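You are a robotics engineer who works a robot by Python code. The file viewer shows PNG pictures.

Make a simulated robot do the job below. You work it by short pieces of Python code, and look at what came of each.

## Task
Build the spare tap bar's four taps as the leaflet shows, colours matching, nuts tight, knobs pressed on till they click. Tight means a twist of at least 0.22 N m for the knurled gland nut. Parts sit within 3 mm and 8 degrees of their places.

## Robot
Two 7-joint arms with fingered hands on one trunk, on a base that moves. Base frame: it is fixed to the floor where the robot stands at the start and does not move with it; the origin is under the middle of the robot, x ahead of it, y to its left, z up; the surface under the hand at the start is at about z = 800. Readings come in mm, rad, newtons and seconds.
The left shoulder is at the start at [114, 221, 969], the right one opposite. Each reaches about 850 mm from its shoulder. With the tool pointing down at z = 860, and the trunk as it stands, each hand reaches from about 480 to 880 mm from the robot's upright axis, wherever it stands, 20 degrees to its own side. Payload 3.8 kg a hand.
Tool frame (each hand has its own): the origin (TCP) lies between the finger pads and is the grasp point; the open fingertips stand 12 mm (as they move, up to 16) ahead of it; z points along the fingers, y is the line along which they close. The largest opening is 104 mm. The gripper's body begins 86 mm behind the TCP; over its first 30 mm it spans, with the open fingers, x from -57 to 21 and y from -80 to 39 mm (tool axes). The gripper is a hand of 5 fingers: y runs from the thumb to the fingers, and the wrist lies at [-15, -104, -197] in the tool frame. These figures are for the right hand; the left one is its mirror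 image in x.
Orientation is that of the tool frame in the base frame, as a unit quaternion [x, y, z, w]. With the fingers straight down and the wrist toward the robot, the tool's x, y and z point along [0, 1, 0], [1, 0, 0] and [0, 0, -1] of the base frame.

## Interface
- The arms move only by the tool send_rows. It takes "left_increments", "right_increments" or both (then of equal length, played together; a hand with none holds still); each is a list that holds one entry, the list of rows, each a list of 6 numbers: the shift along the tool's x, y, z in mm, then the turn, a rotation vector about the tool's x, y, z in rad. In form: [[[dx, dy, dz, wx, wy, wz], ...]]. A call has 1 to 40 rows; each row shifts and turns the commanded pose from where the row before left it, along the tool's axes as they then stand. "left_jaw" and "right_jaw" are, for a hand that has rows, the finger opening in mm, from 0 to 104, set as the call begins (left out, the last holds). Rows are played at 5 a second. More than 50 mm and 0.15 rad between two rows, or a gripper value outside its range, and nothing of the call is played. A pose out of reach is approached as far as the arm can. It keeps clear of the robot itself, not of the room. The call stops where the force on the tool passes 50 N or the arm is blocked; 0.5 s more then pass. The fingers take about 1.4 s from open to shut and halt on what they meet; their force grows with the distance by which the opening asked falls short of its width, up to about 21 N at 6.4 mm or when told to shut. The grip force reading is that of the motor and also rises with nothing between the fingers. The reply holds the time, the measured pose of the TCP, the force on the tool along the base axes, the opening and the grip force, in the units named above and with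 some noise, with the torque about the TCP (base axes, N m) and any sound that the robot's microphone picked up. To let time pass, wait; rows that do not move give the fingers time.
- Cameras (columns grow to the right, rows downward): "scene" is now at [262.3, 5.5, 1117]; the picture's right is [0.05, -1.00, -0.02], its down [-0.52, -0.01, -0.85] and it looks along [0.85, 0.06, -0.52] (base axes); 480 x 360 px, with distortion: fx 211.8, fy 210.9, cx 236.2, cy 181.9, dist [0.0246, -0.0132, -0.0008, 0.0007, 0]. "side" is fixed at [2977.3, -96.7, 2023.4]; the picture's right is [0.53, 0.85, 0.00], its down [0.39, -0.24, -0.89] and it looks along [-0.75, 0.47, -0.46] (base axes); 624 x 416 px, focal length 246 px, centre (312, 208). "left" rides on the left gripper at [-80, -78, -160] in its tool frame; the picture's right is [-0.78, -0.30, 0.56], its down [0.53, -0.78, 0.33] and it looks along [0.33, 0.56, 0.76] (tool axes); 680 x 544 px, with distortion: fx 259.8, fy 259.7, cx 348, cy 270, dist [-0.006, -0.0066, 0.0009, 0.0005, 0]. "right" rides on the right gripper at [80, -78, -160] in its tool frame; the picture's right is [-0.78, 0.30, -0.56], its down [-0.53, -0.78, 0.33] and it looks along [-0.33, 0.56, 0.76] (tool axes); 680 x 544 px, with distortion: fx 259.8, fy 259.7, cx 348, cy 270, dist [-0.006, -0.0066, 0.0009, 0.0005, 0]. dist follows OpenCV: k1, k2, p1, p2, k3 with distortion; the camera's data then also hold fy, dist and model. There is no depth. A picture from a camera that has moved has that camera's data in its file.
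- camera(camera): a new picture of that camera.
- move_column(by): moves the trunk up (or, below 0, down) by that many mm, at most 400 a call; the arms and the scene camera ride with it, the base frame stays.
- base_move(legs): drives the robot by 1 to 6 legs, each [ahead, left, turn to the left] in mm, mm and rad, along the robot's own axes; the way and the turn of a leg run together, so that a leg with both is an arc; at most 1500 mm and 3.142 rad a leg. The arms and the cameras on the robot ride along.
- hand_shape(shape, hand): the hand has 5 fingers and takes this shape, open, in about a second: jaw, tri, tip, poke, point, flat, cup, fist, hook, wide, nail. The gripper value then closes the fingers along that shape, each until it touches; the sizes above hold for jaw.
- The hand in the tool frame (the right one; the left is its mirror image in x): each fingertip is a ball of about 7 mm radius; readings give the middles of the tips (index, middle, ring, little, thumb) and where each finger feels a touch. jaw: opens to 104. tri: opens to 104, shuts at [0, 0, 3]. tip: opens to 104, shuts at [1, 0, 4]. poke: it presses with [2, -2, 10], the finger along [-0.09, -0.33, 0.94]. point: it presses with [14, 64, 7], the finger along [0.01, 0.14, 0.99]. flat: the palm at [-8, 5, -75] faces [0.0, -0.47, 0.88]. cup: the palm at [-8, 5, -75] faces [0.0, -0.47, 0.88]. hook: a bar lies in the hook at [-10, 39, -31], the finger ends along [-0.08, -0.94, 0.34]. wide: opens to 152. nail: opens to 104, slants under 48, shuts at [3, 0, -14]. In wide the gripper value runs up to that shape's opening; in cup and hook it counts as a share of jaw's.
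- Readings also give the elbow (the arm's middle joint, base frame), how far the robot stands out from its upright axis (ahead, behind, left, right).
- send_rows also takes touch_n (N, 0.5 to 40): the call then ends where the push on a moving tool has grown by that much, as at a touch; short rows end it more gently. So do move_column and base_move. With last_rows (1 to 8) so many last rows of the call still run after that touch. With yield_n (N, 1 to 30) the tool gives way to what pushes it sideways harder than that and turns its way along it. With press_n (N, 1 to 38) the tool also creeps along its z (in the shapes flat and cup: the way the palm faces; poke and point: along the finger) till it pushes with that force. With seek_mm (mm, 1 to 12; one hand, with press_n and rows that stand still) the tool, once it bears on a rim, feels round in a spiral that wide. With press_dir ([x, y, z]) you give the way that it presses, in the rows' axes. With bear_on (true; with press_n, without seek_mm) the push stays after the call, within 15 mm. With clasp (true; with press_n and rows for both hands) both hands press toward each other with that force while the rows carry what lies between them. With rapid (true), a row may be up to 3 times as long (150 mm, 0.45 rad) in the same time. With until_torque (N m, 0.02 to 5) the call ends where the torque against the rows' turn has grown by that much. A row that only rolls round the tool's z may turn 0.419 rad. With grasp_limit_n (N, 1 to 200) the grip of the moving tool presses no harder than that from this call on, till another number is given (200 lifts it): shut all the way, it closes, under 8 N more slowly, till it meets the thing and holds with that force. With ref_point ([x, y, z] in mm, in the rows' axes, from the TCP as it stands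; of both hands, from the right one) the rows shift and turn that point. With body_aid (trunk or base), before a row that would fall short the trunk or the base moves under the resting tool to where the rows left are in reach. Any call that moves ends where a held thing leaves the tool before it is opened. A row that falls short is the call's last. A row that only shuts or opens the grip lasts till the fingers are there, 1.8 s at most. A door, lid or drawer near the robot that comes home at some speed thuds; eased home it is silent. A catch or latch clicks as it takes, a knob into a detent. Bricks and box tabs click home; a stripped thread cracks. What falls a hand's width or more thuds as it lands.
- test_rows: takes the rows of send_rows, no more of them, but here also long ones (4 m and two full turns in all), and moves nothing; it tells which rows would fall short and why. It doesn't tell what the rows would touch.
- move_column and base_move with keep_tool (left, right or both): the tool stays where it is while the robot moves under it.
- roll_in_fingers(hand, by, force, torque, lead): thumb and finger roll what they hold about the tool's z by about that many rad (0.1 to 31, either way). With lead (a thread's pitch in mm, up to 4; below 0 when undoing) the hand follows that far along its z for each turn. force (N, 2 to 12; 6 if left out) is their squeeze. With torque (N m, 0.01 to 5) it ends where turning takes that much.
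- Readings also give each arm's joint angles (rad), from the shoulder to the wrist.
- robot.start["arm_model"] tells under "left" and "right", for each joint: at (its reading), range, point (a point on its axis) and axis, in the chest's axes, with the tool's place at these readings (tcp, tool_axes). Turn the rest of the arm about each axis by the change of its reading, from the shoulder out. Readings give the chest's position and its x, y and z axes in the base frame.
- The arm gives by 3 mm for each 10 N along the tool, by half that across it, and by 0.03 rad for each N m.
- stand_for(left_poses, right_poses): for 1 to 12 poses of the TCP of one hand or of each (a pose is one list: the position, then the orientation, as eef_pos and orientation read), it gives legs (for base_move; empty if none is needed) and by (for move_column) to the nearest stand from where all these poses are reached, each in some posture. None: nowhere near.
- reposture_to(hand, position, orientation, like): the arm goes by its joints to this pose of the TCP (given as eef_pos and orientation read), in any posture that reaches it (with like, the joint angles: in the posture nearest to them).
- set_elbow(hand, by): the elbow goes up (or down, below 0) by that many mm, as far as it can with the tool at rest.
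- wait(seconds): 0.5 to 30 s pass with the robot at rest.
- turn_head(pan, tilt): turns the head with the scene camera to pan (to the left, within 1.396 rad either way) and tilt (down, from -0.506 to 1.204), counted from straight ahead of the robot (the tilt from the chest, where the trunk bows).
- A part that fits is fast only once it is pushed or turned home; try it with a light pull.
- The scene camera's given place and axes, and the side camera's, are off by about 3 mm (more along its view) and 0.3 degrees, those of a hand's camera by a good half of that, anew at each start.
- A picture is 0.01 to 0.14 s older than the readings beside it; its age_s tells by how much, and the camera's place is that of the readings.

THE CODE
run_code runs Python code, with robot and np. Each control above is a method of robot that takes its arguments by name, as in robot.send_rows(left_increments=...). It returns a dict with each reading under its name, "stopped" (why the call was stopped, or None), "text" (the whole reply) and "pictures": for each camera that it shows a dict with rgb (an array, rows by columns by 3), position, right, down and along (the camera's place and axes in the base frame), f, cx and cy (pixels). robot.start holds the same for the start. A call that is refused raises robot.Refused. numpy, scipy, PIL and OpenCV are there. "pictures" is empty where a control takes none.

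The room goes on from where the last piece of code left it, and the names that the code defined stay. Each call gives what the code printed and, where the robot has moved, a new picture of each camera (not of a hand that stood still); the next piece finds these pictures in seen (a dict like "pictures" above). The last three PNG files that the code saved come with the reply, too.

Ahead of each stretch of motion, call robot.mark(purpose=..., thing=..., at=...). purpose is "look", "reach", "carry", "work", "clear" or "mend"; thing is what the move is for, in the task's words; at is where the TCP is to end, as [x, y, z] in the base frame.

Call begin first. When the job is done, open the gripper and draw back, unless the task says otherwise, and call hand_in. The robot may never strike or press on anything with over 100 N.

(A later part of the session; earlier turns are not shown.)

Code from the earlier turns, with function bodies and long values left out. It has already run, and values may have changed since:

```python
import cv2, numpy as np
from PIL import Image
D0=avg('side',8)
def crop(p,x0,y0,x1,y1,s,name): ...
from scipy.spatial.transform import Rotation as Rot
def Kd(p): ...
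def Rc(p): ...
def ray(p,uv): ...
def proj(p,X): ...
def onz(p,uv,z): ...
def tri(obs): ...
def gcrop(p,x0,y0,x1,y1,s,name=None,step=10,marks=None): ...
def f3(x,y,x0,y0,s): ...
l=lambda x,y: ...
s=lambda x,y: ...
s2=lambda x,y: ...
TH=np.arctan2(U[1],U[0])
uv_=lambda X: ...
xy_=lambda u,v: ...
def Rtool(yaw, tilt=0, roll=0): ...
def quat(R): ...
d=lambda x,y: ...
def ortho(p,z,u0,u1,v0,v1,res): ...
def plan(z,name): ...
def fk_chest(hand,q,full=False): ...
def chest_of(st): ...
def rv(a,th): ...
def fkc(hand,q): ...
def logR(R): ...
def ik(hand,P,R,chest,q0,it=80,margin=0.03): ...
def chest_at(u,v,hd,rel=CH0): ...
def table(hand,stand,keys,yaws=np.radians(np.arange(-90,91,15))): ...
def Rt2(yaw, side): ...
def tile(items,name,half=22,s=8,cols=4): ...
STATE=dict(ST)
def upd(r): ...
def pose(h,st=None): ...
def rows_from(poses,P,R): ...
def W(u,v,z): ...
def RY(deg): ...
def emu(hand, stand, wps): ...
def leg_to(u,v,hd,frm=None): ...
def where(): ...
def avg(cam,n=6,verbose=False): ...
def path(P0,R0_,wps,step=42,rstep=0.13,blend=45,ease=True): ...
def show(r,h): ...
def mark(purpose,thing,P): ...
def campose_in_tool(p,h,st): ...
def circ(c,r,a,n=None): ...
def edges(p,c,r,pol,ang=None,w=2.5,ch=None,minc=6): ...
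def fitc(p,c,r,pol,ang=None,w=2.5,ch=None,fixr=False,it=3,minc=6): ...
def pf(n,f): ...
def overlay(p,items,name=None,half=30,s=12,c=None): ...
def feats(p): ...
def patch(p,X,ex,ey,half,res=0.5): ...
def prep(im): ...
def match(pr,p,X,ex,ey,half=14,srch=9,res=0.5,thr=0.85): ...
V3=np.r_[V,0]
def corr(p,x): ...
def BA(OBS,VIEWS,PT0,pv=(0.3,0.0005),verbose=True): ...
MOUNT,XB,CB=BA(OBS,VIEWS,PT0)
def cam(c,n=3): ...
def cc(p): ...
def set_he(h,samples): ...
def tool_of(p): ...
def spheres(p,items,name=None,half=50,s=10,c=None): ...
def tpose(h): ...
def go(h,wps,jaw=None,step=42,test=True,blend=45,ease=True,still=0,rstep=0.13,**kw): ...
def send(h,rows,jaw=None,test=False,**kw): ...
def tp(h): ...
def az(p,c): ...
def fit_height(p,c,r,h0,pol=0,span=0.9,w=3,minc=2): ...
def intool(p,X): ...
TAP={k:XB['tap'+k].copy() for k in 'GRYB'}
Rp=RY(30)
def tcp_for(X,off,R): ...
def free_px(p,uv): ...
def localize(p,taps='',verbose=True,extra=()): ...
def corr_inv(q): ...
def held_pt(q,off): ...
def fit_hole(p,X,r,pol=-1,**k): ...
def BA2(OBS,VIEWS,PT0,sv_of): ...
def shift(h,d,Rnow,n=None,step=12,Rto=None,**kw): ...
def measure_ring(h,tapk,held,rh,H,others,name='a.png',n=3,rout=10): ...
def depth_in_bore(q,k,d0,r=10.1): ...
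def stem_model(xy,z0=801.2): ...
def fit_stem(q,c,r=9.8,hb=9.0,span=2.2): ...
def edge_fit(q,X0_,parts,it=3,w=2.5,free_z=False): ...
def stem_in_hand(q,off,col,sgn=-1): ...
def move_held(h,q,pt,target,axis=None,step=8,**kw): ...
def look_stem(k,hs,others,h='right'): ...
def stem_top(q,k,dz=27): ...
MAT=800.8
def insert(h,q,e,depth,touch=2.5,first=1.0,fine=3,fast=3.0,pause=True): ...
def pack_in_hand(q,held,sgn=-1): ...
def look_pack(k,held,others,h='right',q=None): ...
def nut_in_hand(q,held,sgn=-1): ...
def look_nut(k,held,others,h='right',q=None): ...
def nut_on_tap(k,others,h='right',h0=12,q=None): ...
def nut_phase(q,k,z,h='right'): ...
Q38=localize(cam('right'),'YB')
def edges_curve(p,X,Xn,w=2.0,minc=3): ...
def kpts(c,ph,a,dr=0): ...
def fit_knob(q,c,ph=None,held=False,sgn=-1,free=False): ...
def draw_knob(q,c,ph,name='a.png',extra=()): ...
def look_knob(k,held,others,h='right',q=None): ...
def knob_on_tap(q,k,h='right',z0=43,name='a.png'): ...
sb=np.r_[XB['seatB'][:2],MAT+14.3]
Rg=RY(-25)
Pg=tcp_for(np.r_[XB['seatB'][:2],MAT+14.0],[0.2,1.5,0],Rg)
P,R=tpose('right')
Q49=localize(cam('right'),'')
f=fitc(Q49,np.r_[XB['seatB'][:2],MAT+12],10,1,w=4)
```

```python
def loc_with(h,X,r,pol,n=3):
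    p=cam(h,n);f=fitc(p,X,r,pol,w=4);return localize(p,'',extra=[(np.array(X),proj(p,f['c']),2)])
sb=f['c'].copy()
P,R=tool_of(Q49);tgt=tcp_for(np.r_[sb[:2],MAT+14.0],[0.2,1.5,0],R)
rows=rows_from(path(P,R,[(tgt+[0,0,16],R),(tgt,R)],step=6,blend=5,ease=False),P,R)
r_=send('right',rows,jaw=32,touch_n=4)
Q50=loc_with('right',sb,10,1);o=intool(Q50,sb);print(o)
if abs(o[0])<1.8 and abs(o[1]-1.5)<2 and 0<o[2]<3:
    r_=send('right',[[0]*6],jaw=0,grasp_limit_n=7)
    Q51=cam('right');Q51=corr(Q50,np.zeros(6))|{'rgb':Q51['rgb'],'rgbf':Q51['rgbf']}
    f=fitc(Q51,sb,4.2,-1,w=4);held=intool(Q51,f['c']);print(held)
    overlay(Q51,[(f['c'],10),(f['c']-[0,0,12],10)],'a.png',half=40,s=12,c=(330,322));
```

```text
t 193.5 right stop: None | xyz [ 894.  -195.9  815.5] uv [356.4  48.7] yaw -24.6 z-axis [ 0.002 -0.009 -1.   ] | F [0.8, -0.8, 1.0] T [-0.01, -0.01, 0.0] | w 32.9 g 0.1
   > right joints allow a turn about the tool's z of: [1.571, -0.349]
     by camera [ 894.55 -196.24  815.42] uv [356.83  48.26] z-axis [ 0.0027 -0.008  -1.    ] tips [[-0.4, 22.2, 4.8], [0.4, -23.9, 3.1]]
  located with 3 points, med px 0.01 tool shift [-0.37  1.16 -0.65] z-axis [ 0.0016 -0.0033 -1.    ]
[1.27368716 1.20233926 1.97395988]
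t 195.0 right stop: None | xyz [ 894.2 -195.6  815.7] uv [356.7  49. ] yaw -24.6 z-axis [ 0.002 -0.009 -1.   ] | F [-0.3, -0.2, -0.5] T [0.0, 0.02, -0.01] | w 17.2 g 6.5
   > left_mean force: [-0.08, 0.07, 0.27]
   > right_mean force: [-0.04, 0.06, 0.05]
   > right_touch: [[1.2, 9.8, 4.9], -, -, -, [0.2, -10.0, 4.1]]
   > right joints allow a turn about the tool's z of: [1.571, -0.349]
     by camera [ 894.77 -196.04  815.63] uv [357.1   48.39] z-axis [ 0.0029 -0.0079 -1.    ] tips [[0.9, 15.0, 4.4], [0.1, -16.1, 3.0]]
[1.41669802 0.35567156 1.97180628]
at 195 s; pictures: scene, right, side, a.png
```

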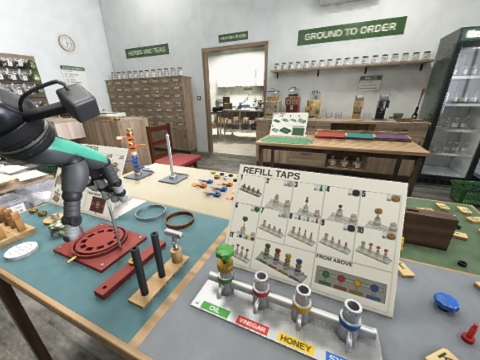

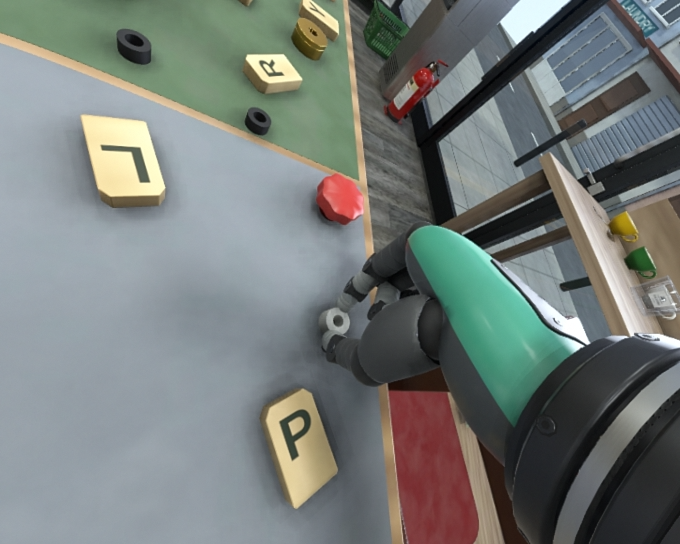

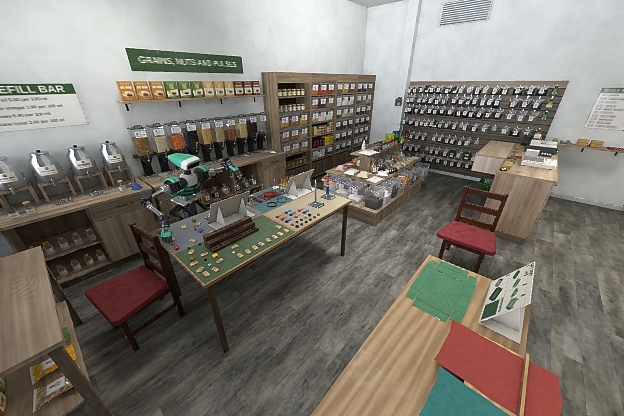

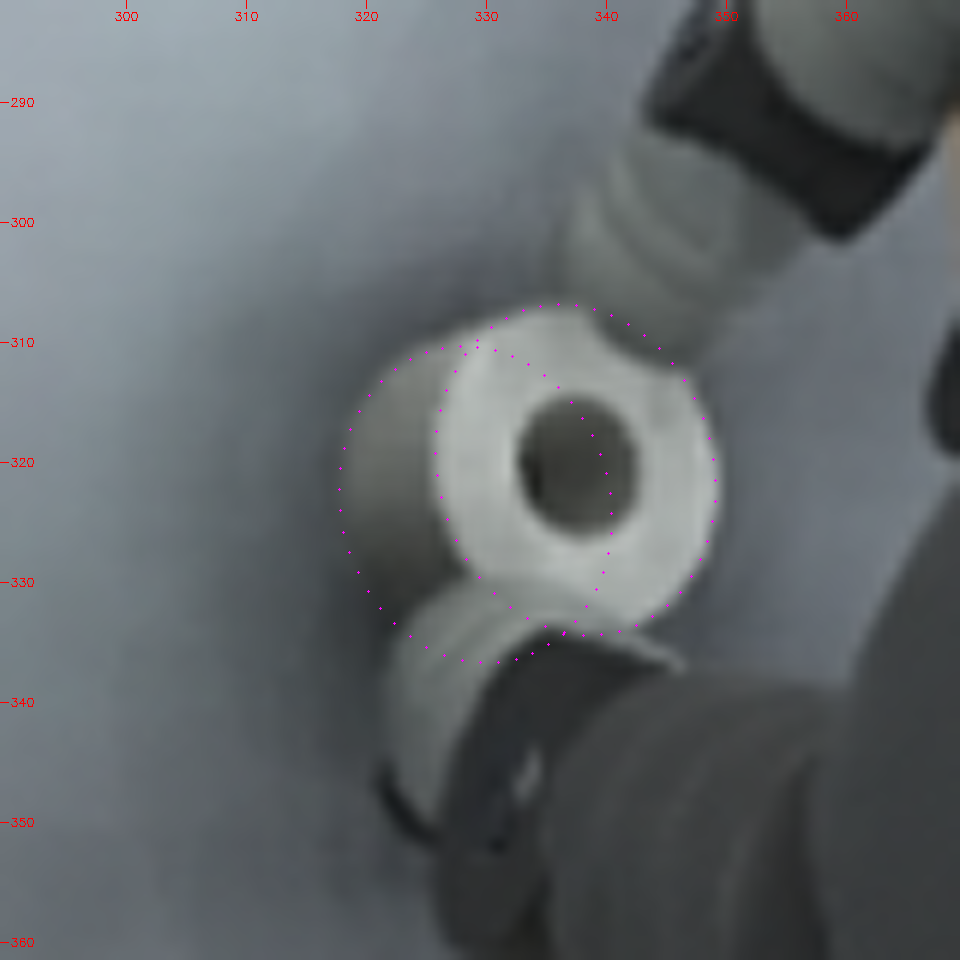

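```python
Pg=tcp_for(TAP['B']+[0,0,12+7],held,Rp)
mark('carry','white seat washer',Pg-[0,0,9])
P,R=tpose('right')
r_=go('right',[(P+V3*8+[0,0,95],RY(-25)),(W(225,380,945),RY(15)),(Pg+[0,0,25],Rp),(Pg,Rp)]);print(r_['right_joint angles'],r_['right_elbow'])
Q52,e,R,ho=measure_ring('right','B',held,4.2,12,'RY')
```

```text
t 198.7 right stop: None | xyz [613.1 202.3 908.9] uv [199.8 510.2] yaw 29.9 z-axis [-0.004  0.006 -1.   ] | F [0.3, 0.0, -0.1] T [0.0, 0.01, 0.01] | w 15.1 g 7.2
   > right_touch: [[1.3, 10.0, 3.9], -, -, -, [0.4, -9.2, 4.3]]
   > right joints allow a turn about the tool's z of: [5.585, -0.524]
     by camera [612.82 201.42 908.96] uv [199.28 509.43] z-axis [-0.0041  0.0063 -1.    ] tips [[0.0, 14.7, 4.2], [0.8, -14.6, 3.3]]
[2.068, 1.229, -1.815, 2.253, -2.0, 1.121, -2.162] [548.2, -210.2, 1117.3]
  mouth R [561.13 376.06 887.8 ] r 10.12 res 0.08 n 72
  mouth Y [586.62 289.64 887.8 ] r 10.08 res 0.08 n 72
  located with 86 points, med px 0.14 tool shift [0.29 1.13 0.14] z-axis [-0.0049  0.005  -1.    ]
  held hole r 4.24 res 0.08 in tool [2.1  0.84 1.98] | underside - mouth [0.29 1.61 7.34] uv [0.73 1.46]
at 199 s; pictures: scene, right, side, a.png
```

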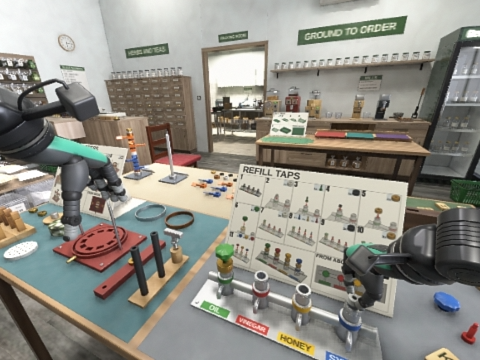

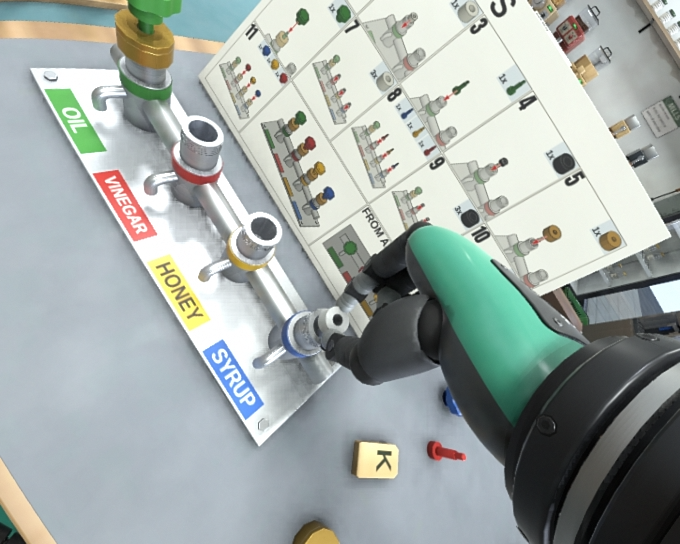

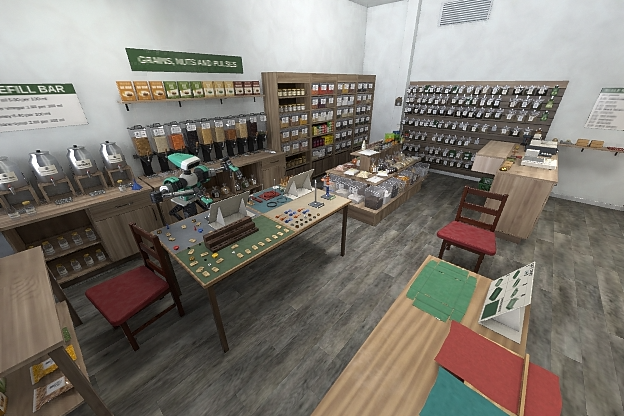

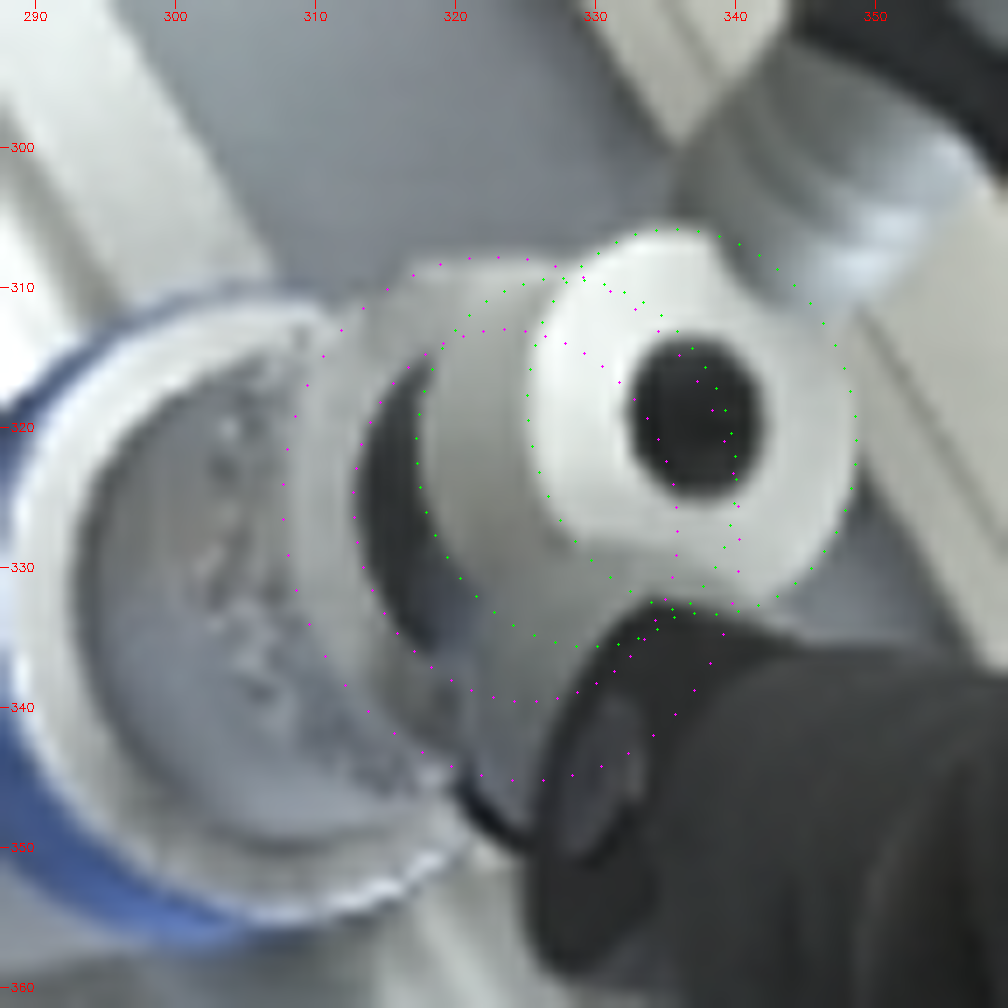

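```python
def seat_in(h,k,q,e,ho,others):
    R=tool_of(q)[1]
    shift(h,-e+[0,0,1.6],R,step=4)
    q,e,R,ho=measure_ring(h,k,ho,4.2,12,others)
    if np.linalg.norm(e[:2])>0.7:
        shift(h,-e+[0,0,min(e[2],1.2)],R)
        q,e,R,ho=measure_ring(h,k,ho,4.2,12,others)
    insert(h,q,e,3.6,touch=2,first=min(e[2],1.0),fine=5,pause=np.linalg.norm(e[:2])>0.25)
    return measure_ring(h,k,ho,4.2,12,others)
Q53,e,R,ho=seat_in('right','B',Q52,e,ho,'RY')
```

```text
t 199.3 right stop: None | xyz [614.1 201.4 904. ] uv [200.5 509.1] yaw 29.9 z-axis [-0.004  0.006 -1.   ] | F [-0.6, 0.5, 0.1] T [-0.01, 0.0, 0.01] | w 15.6 g 6.6
   > right_touch: [[1.1, 9.7, 4.2], -, -, -, [0.0, -10.8, 3.6]]
   > right joints allow a turn about the tool's z of: [5.585, -0.524]
     by camera [612.14 201.36 903.94] uv [198.62 509.57] z-axis [-0.0034  0.0057 -1.    ] tips [[1.9, 13.6, 4.2], [0.2, -14.5, 3.6]]
  mouth R [561.11 376.   887.8 ] r 10.14 res 0.07 n 72
  mouth Y [586.59 289.58 887.8 ] r 10.06 res 0.08 n 72
  located with 80 points, med px 0.14 tool shift [ 1.33 -0.09 -0.12] z-axis [-0.0042  0.0057 -1.    ]
  held hole r 4.28 res 0.07 in tool [1.88 0.66 1.97] | underside - mouth [0.69 0.07 2.06] uv [ 0.68 -0.13]
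t 201.0 right stop: None | xyz [612.9 200.3 897.9] uv [199.  508.3] yaw 29.9 z-axis [-0.003  0.008 -1.   ] | F [0.8, -0.3, 1.0] T [0.02, -0.01, -0.01] | w 16.2 g 7.3
   > right_touch: [[1.4, 9.7, 4.9], -, -, -, [-0.2, -10.1, 4.0]]
   > right joints allow a turn about the tool's z of: [5.585, -0.524]
     by camera [612.65 200.67 898.98] uv [198.91 508.76] z-axis [-0.004   0.0067 -1.    ] tips [[1.9, 13.6, 4.2], [0.2, -14.5, 3.6]]
  mouth R [561.14 376.05 887.8 ] r 10.15 res 0.07 n 72
  mouth Y [586.58 289.61 887.8 ] r 10.04 res 0.08 n 72
  located with 82 points, med px 0.15 tool shift [ 0.5   0.54 -0.65] z-axis [-0.0035  0.0064 -1.    ]
  held hole r 4.29 res 0.09 in tool [1.87 0.47 1.97] | underside - mouth [ 0.25 -0.13 -3.42] uv [ 0.2 -0.2]
at 201 s; pictures: scene, right, side, a.png
```

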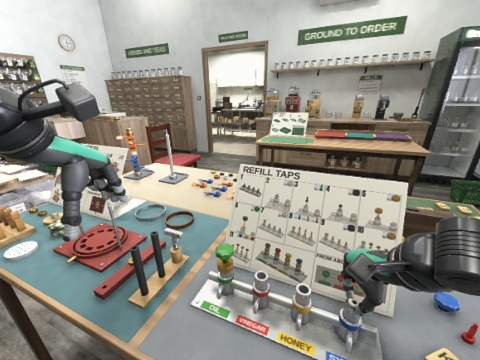

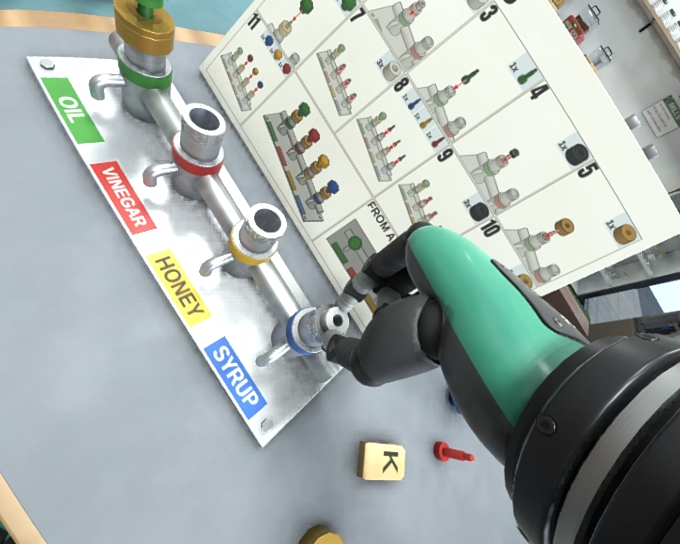

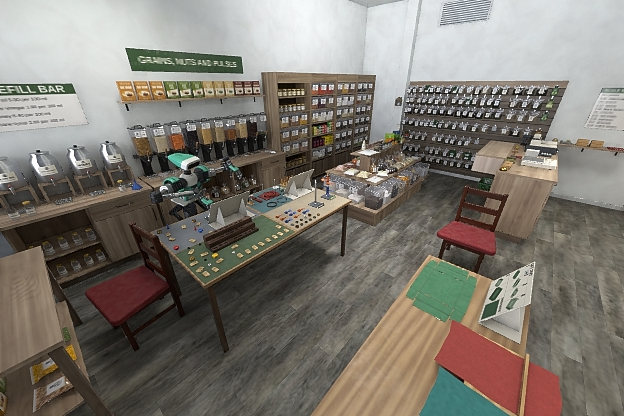

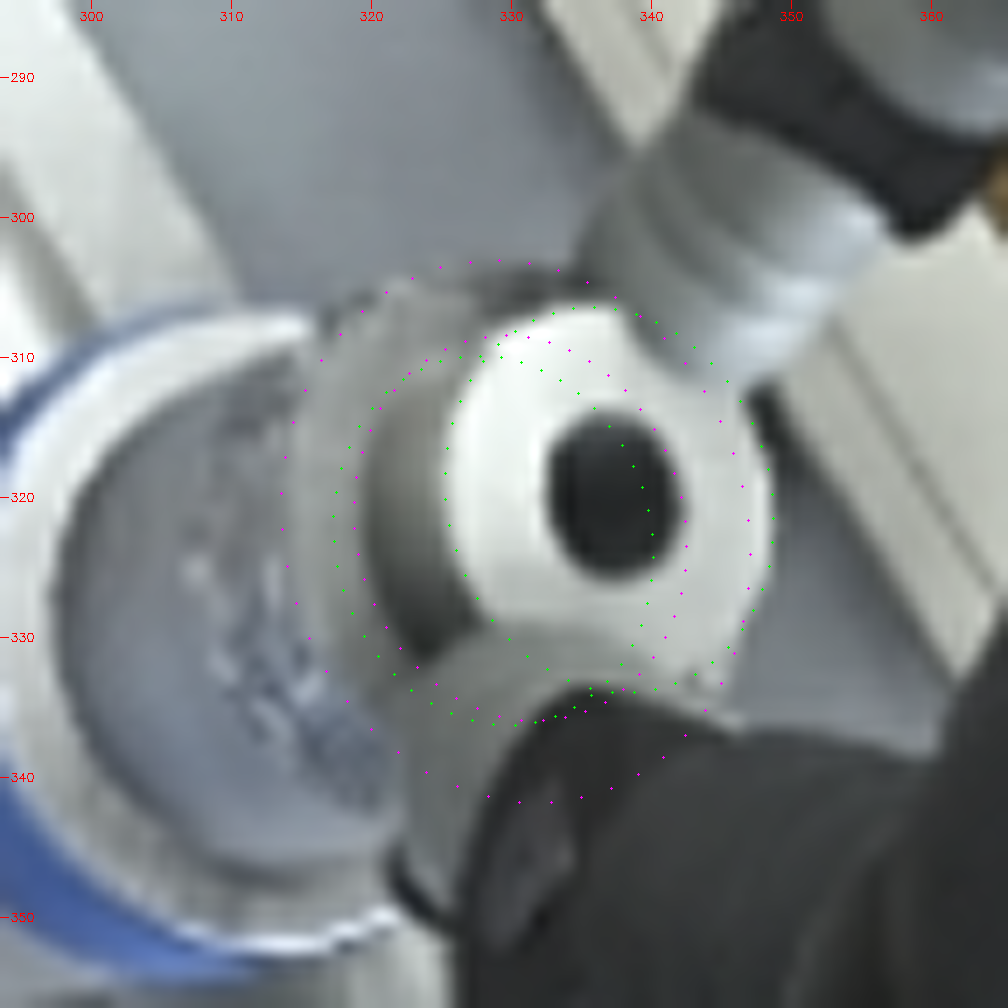

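```python
mark('clear','white seat washer',tpose('right')[0])
r_=send('right',[[0]*6],jaw=32)
Q54=localize(cam('right'),'RYB');print('depth',depth_in_bore(Q54,'B',18.9))
overlay(Q54,[(TAP['B'],10.3),(TAP['B']-[0,0,18.9],10,(0,255,0))],'a.png',half=30,s=14)
for n,o in {'bumper LF':(CB['L0'],(555.5,483)),'bumper LF2':(CB['L0'],(577.5,450)),'bumper RF':(CB['R0'],(135,475)),'bumper RF2':(CB['R0'],(157,506))}.items():
    print(n,[np.round(onz(*o,z)) for z in (120,200,280)])
```

```text
t 202.5 right stop: None | xyz [612.9 200.4 897.5] uv [199.1 508.4] yaw 29.9 z-axis [-0.004  0.006 -1.   ] | F [-0.5, 0.5, -0.1] T [-0.01, 0.02, 0.0] | w 32.9 g 0.1
   > left_mean force: [0.05, 0.21, -0.18]
   > right_mean force: [-0.02, -0.01, 0.2]
   > right joints allow a turn about the tool's z of: [5.585, -0.524]
     by camera [612.64 200.75 898.61] uv [198.93 508.84] z-axis [-0.0046  0.0062 -1.    ] tips [[-0.1, 22.6, 4.0], [-0.9, -23.3, 2.7]]
  mouth R [561.1  376.06 887.8 ] r 10.16 res 0.09 n 72
  mouth Y [586.58 289.61 887.8 ] r 10.07 res 0.08 n 72
  located with 82 points, med px 0.16 tool shift [ 0.51  0.51 -0.69] z-axis [-0.0041  0.0059 -1.    ]
depth 18.146984346388596
bumper LF [array([148., 280., 120.]), array([166., 272., 200.]), array([184., 265., 280.])]
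bumper LF2 [array([206., 178., 120.]), array([220., 177., 200.]), array([234., 177., 280.])]
bumper RF [array([ 206., -182.,  120.]), array([ 223., -175.,  200.]), array([ 240., -169.,  280.])]
bumper RF2 [array([ 150., -284.,  120.]), array([ 171., -271.,  200.]), array([ 192., -257.,  280.])]
at 202 s; pictures: scene, right, side, a.png
```

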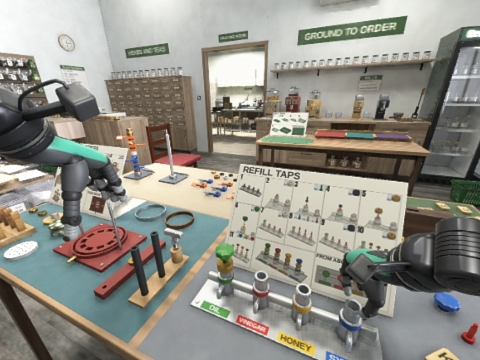

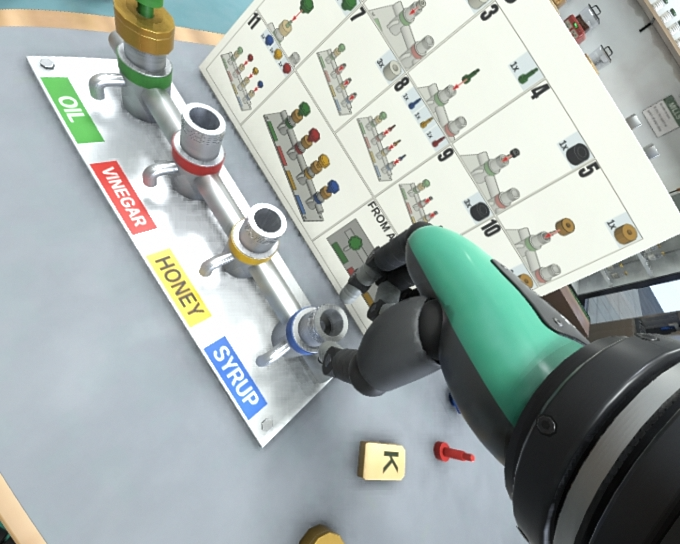

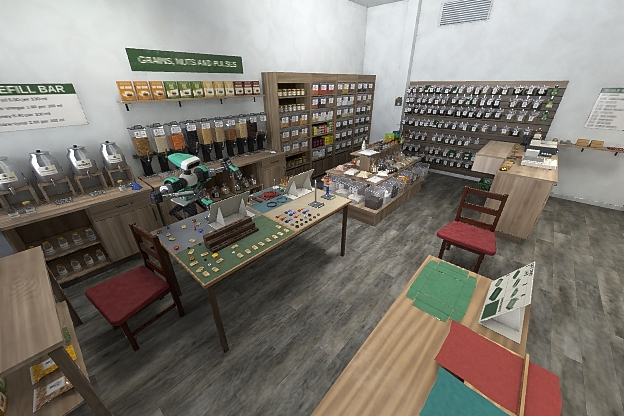

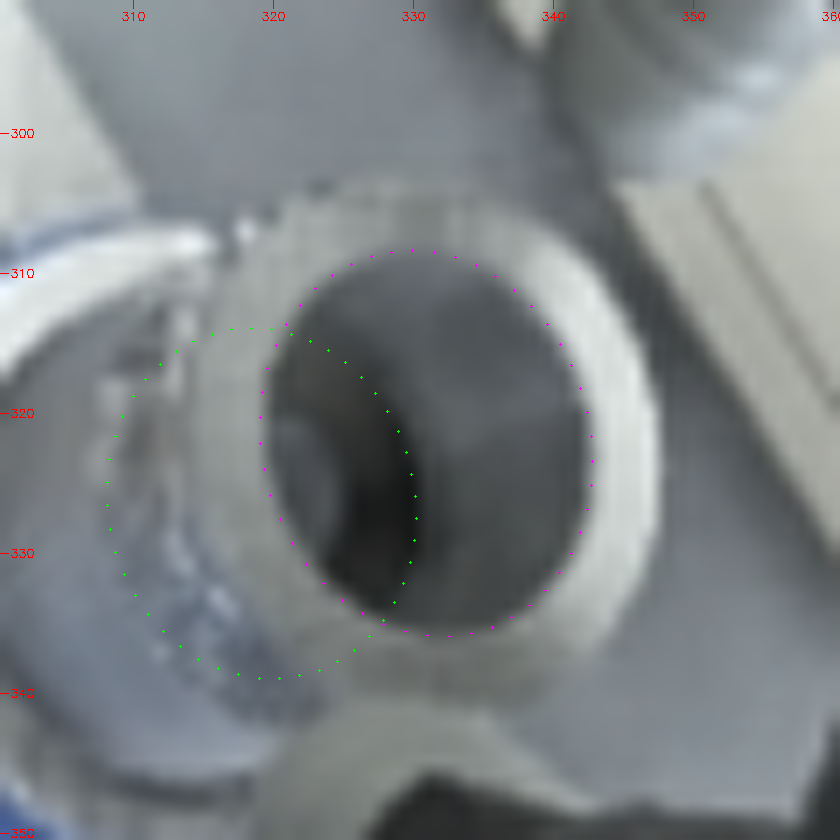

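```python
def B2W(x,y,z,yaw=0):
    bx,by,h=STATE['robot x, y, heading'];Rz=Rot.from_euler('z',h).as_matrix()
    return np.array([bx,by,0])+Rz@np.array([x,y,z]),Rtool(h+np.radians(yaw))
def go2(wl,wr,jl=None,jr=None,**kw):
    a={};L={}
    for h,w in (('left',wl),('right',wr)):
        P,R=tpose(h);L[h]=(P,R,w,len(path(P,R,w)))
    n=max(v[3] for v in L.values())
    for h,(P,R,w,m) in L.items():
        st=42
        while len(path(P,R,w,step=st*0.95,rstep=0.13*st*0.95/42))<=n and st>3: st*=0.95
        rows=rows_from(path(P,R,w,step=st,rstep=0.13*st/42),P,R);rows+=[[0.]*6]*(n-len(rows));a[h+'_increments']=[rows]
    t=robot.test_rows(**a)['text']
    if not t.startswith('every row'): raise RuntimeError('NOT MOVED: '+t)
    if jl is not None:a['left_jaw']=jl
    if jr is not None:a['right_jaw']=jr
    r=upd(robot.send_rows(**a,**kw));show(r,'left');show(r,'right');return r
P,R=tpose('right');tr=B2W(490,-210,1170);tl=B2W(490,230,1170)
mark('clear','white seat washer',tr[0])
r_=go2([tl],[(P+[0,0,70],R),tr]);print(r_['stands out'],r_['left_elbow'],r_['right_elbow'])
mark('look','way round the table',tr[0])
r_=upd(robot.turn_head(pan=1.1,tilt=0.5))
S2=cam('scene',3);crop(S2,0,0,480,360,3,'a.png')
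```

```text
t 204.5 left stop: None | xyz [ 359.   539.4 1169.7] uv [ 51.6 905.5] yaw 20.3 z-axis [-0.003 -0.001 -1.   ] | F [-0.1, -0.4, 0.1] T [0.01, -0.01, 0.02] | w 103.9 g 0.0
   > left joints allow a turn about the tool's z of: [1.92, -1.745]
   > right joints allow a turn about the tool's z of: [1.745, -0.524]
t 204.5 right stop: None | xyz [ 621.8  188.1 1168.7] uv [204.1 494.1] yaw 20.6 z-axis [ 0.  0. -1.] | F [0.8, 0.5, -0.5] T [0.01, 0.02, -0.03] | w 32.9 g 0.0
   > left joints allow a turn about the tool's z of: [1.92, -1.745]
   > right joints allow a turn about the tool's z of: [1.745, -0.524]
[566.0, 378.0, 525.0, 519.0] [33.4, 568.7, 1147.2] [544.2, -175.3, 1208.5]
at 206 s; pictures: scene, right, left, side, a.png
```

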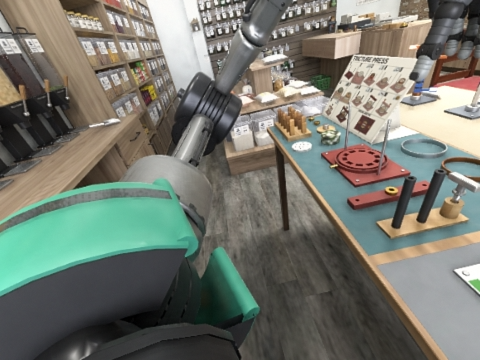

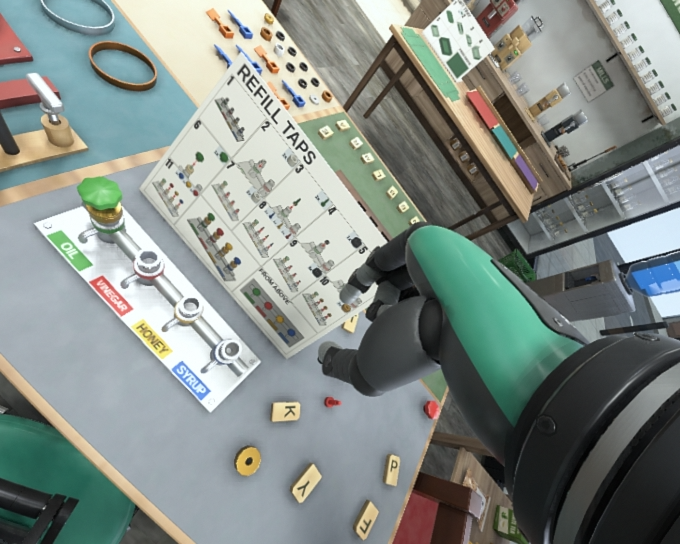

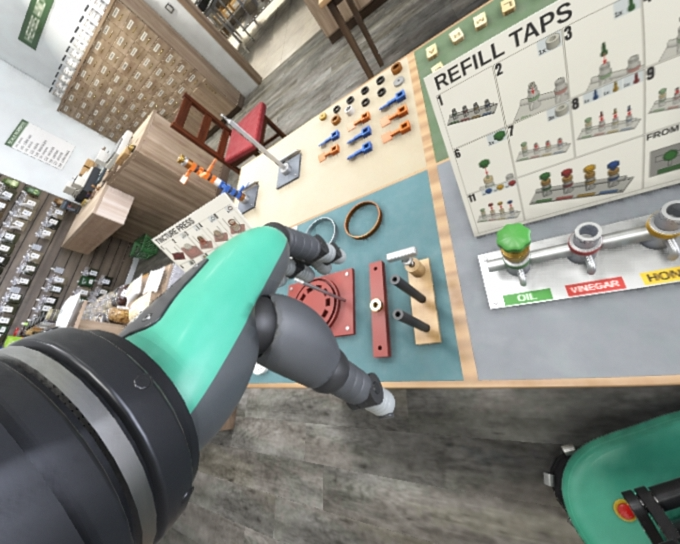

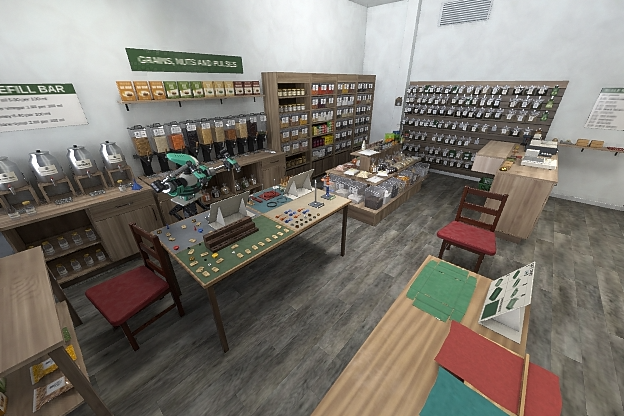

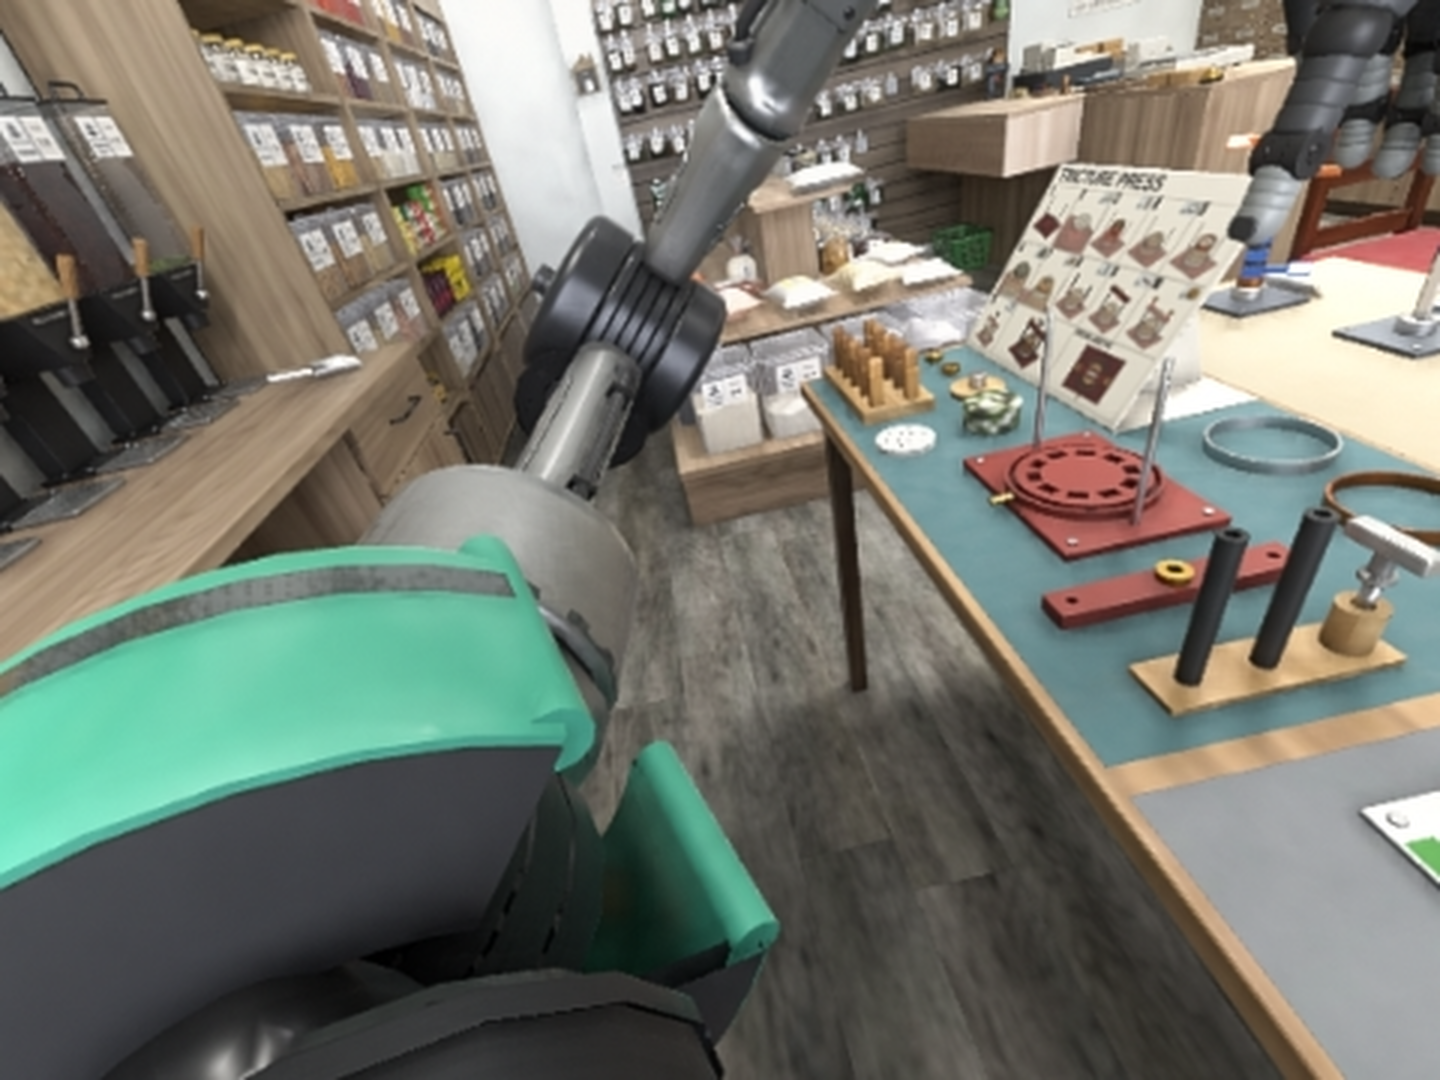

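```python
g=lambda x,y:f3(x,y,0,0,3)
for n,px,z in [('table corner',g(803,385),800),('leg',g(860,690),0),('island1',g(693,525),0),('island2',g(828,497),0),('counter end',g(415,342),900),('counter edge',g(240,545),900)]:
    print(n,np.round(uv_(onz(S2,px,z))))
for n,o in {'counter end':[(S2,g(415,342)),(D0,f3(221,211,230,100,4))],'island top corner':[(S2,g(968,277)),(D0,f3(590,340,230,100,4))]}.items():
    X,e_=tri(o);print(n,np.round(X),np.round(uv_(X)),e_)
L2=cam('left',2);R5=cam('right',2)
ims=[]
for p in (S2,L2,R5):
    im=ortho(p,0,-1200,1200,0,3200,5).copy()
    for u in range(-1000,1200,500):y=int((1200-u)/5);cv2.line(im,(0,y),(im.shape[1],y),(255,255,0),1);cv2.putText(im,str(u),(0,y-2),0,0.5,(255,0,0),1)
    for v in range(0,3200,500):x=int((3200-v)/5);cv2.line(im,(x,0),(x,im.shape[0]),(255,255,0),1);cv2.putText(im,str(v),(x+2,12),0,0.5,(255,0,0),1)
    ims.append(im)
Image.fromarray(np.hstack(ims[:2])).save('a.png')
```

```text
table corner [   3. 1778.]
leg [  49. 1735.]
island1 [-283. 2697.]
island2 [ 233. 2677.]
counter end [-875. 2438.]
counter edge [-827. 1411.]
counter end [-1020.  1821.   888.] [-907. 2525.] [array([-0.4, -0.6]), array([0. , 0.3])]
island top corner [ 542. 2591.  634.] [ 808. 2821.] [array([-0. , -0.1]), array([-0.,  0.])]
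at 206 s; pictures: a.png
```

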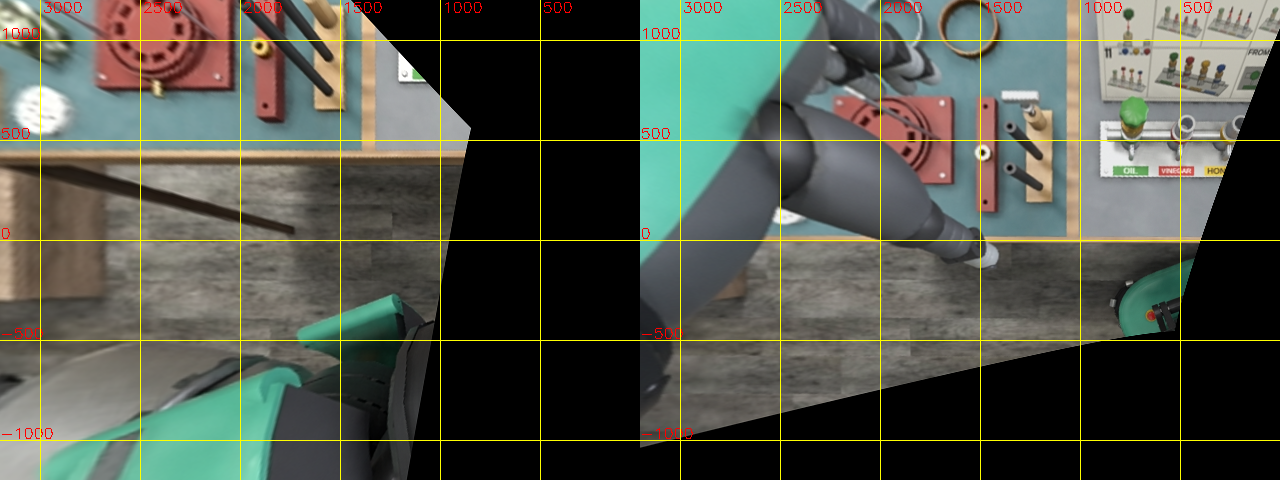

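```python
def drive(stands,**kw):
    frm=list(STATE['robot x, y, heading']);legs=[]
    for u,v,hd in stands:
        legs.append(leg_to(u,v,hd,frm));frm=list(xy_(u,v))+[TH+hd]
    print('legs',np.round(legs,2).tolist())
    r=upd(robot.base_move(legs=legs,**kw));print('t',r['time_s'],'stop:',r['stopped'],where(),r['stands out'],'heard' in r['text'],r['left_grip_width'],r['right_grip_width']);return r
mark('reach','white seat washers on the far mat',W(846,128,815))
r_=drive([(-350,820,0),(-350,1780,0)])
```

```text
legs [[30.03, 301.27, -0.35], [0.0, 960.0, 0.0]]
t 213.2 stop: None (array([-357.2, 1784.5]), np.float64(0.011)) [566.0, 391.0, 527.0, 517.0] False 103.9 32.9
at 213 s; pictures: scene, right, left, side
```

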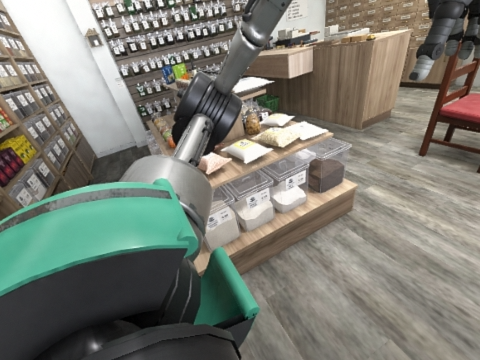

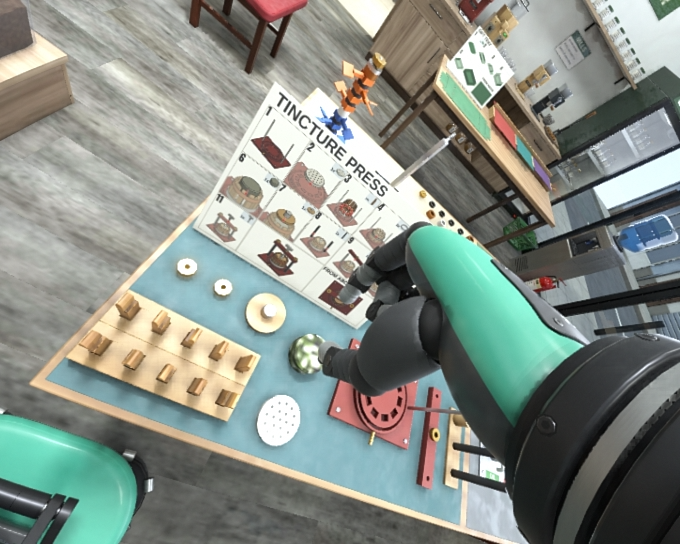

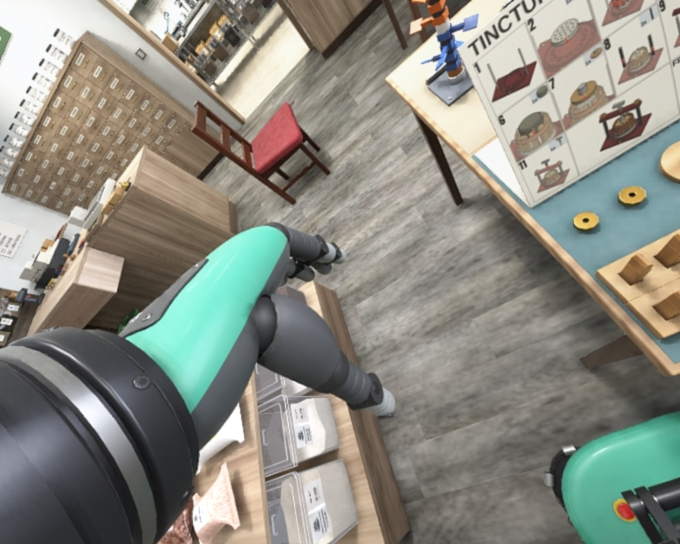

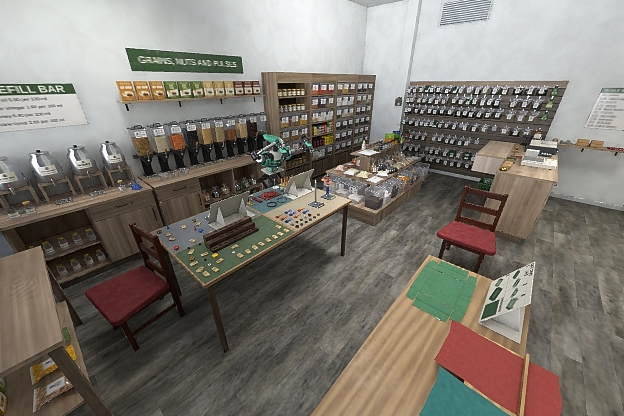

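```python
pr=dict(seen['right']);pr['cam']='right';pr=cc(pr);pl=dict(seen['left']);pl['cam']='left';pl=cc(pl)
print('near corner',np.round(uv_(onz(pr,(30,383),800))),'far corner',np.round(uv_(onz(pl,(385,79),800))),'island',np.round(uv_(onz(pr,(72,101),0))),np.round(uv_(onz(pl,(412,530),0))),'far leg',np.round(uv_(onz(pl,(460,203),0))),'chair2',np.round(uv_(onz(pl,(328,172),0))),np.round(uv_(onz(pl,(294,202),0))))
c1=uv_(onz(pr,(30,383),800));assert np.abs(c1-[0,1780]).max()<25
r_=drive([(0,2135,-np.pi/2),(1016,2135,-np.pi/2)])
```

```text
near corner [   3. 1794.] far corner [1012. 1795.] island [ 918. 2673.] [-288. 2667.] far leg [ 956. 1741.] chair2 [1977. 2376.] [1969. 2786.]
legs [[8.21, 556.61, -1.58], [0.0, 1016.0, 0.0]]
t 222.7 stop: None (array([1013.7, 2125.8]), np.float64(-1.577)) [566.0, 389.0, 526.0, 518.0] False 103.9 32.9
at 223 s; pictures: scene, right, left, side
```

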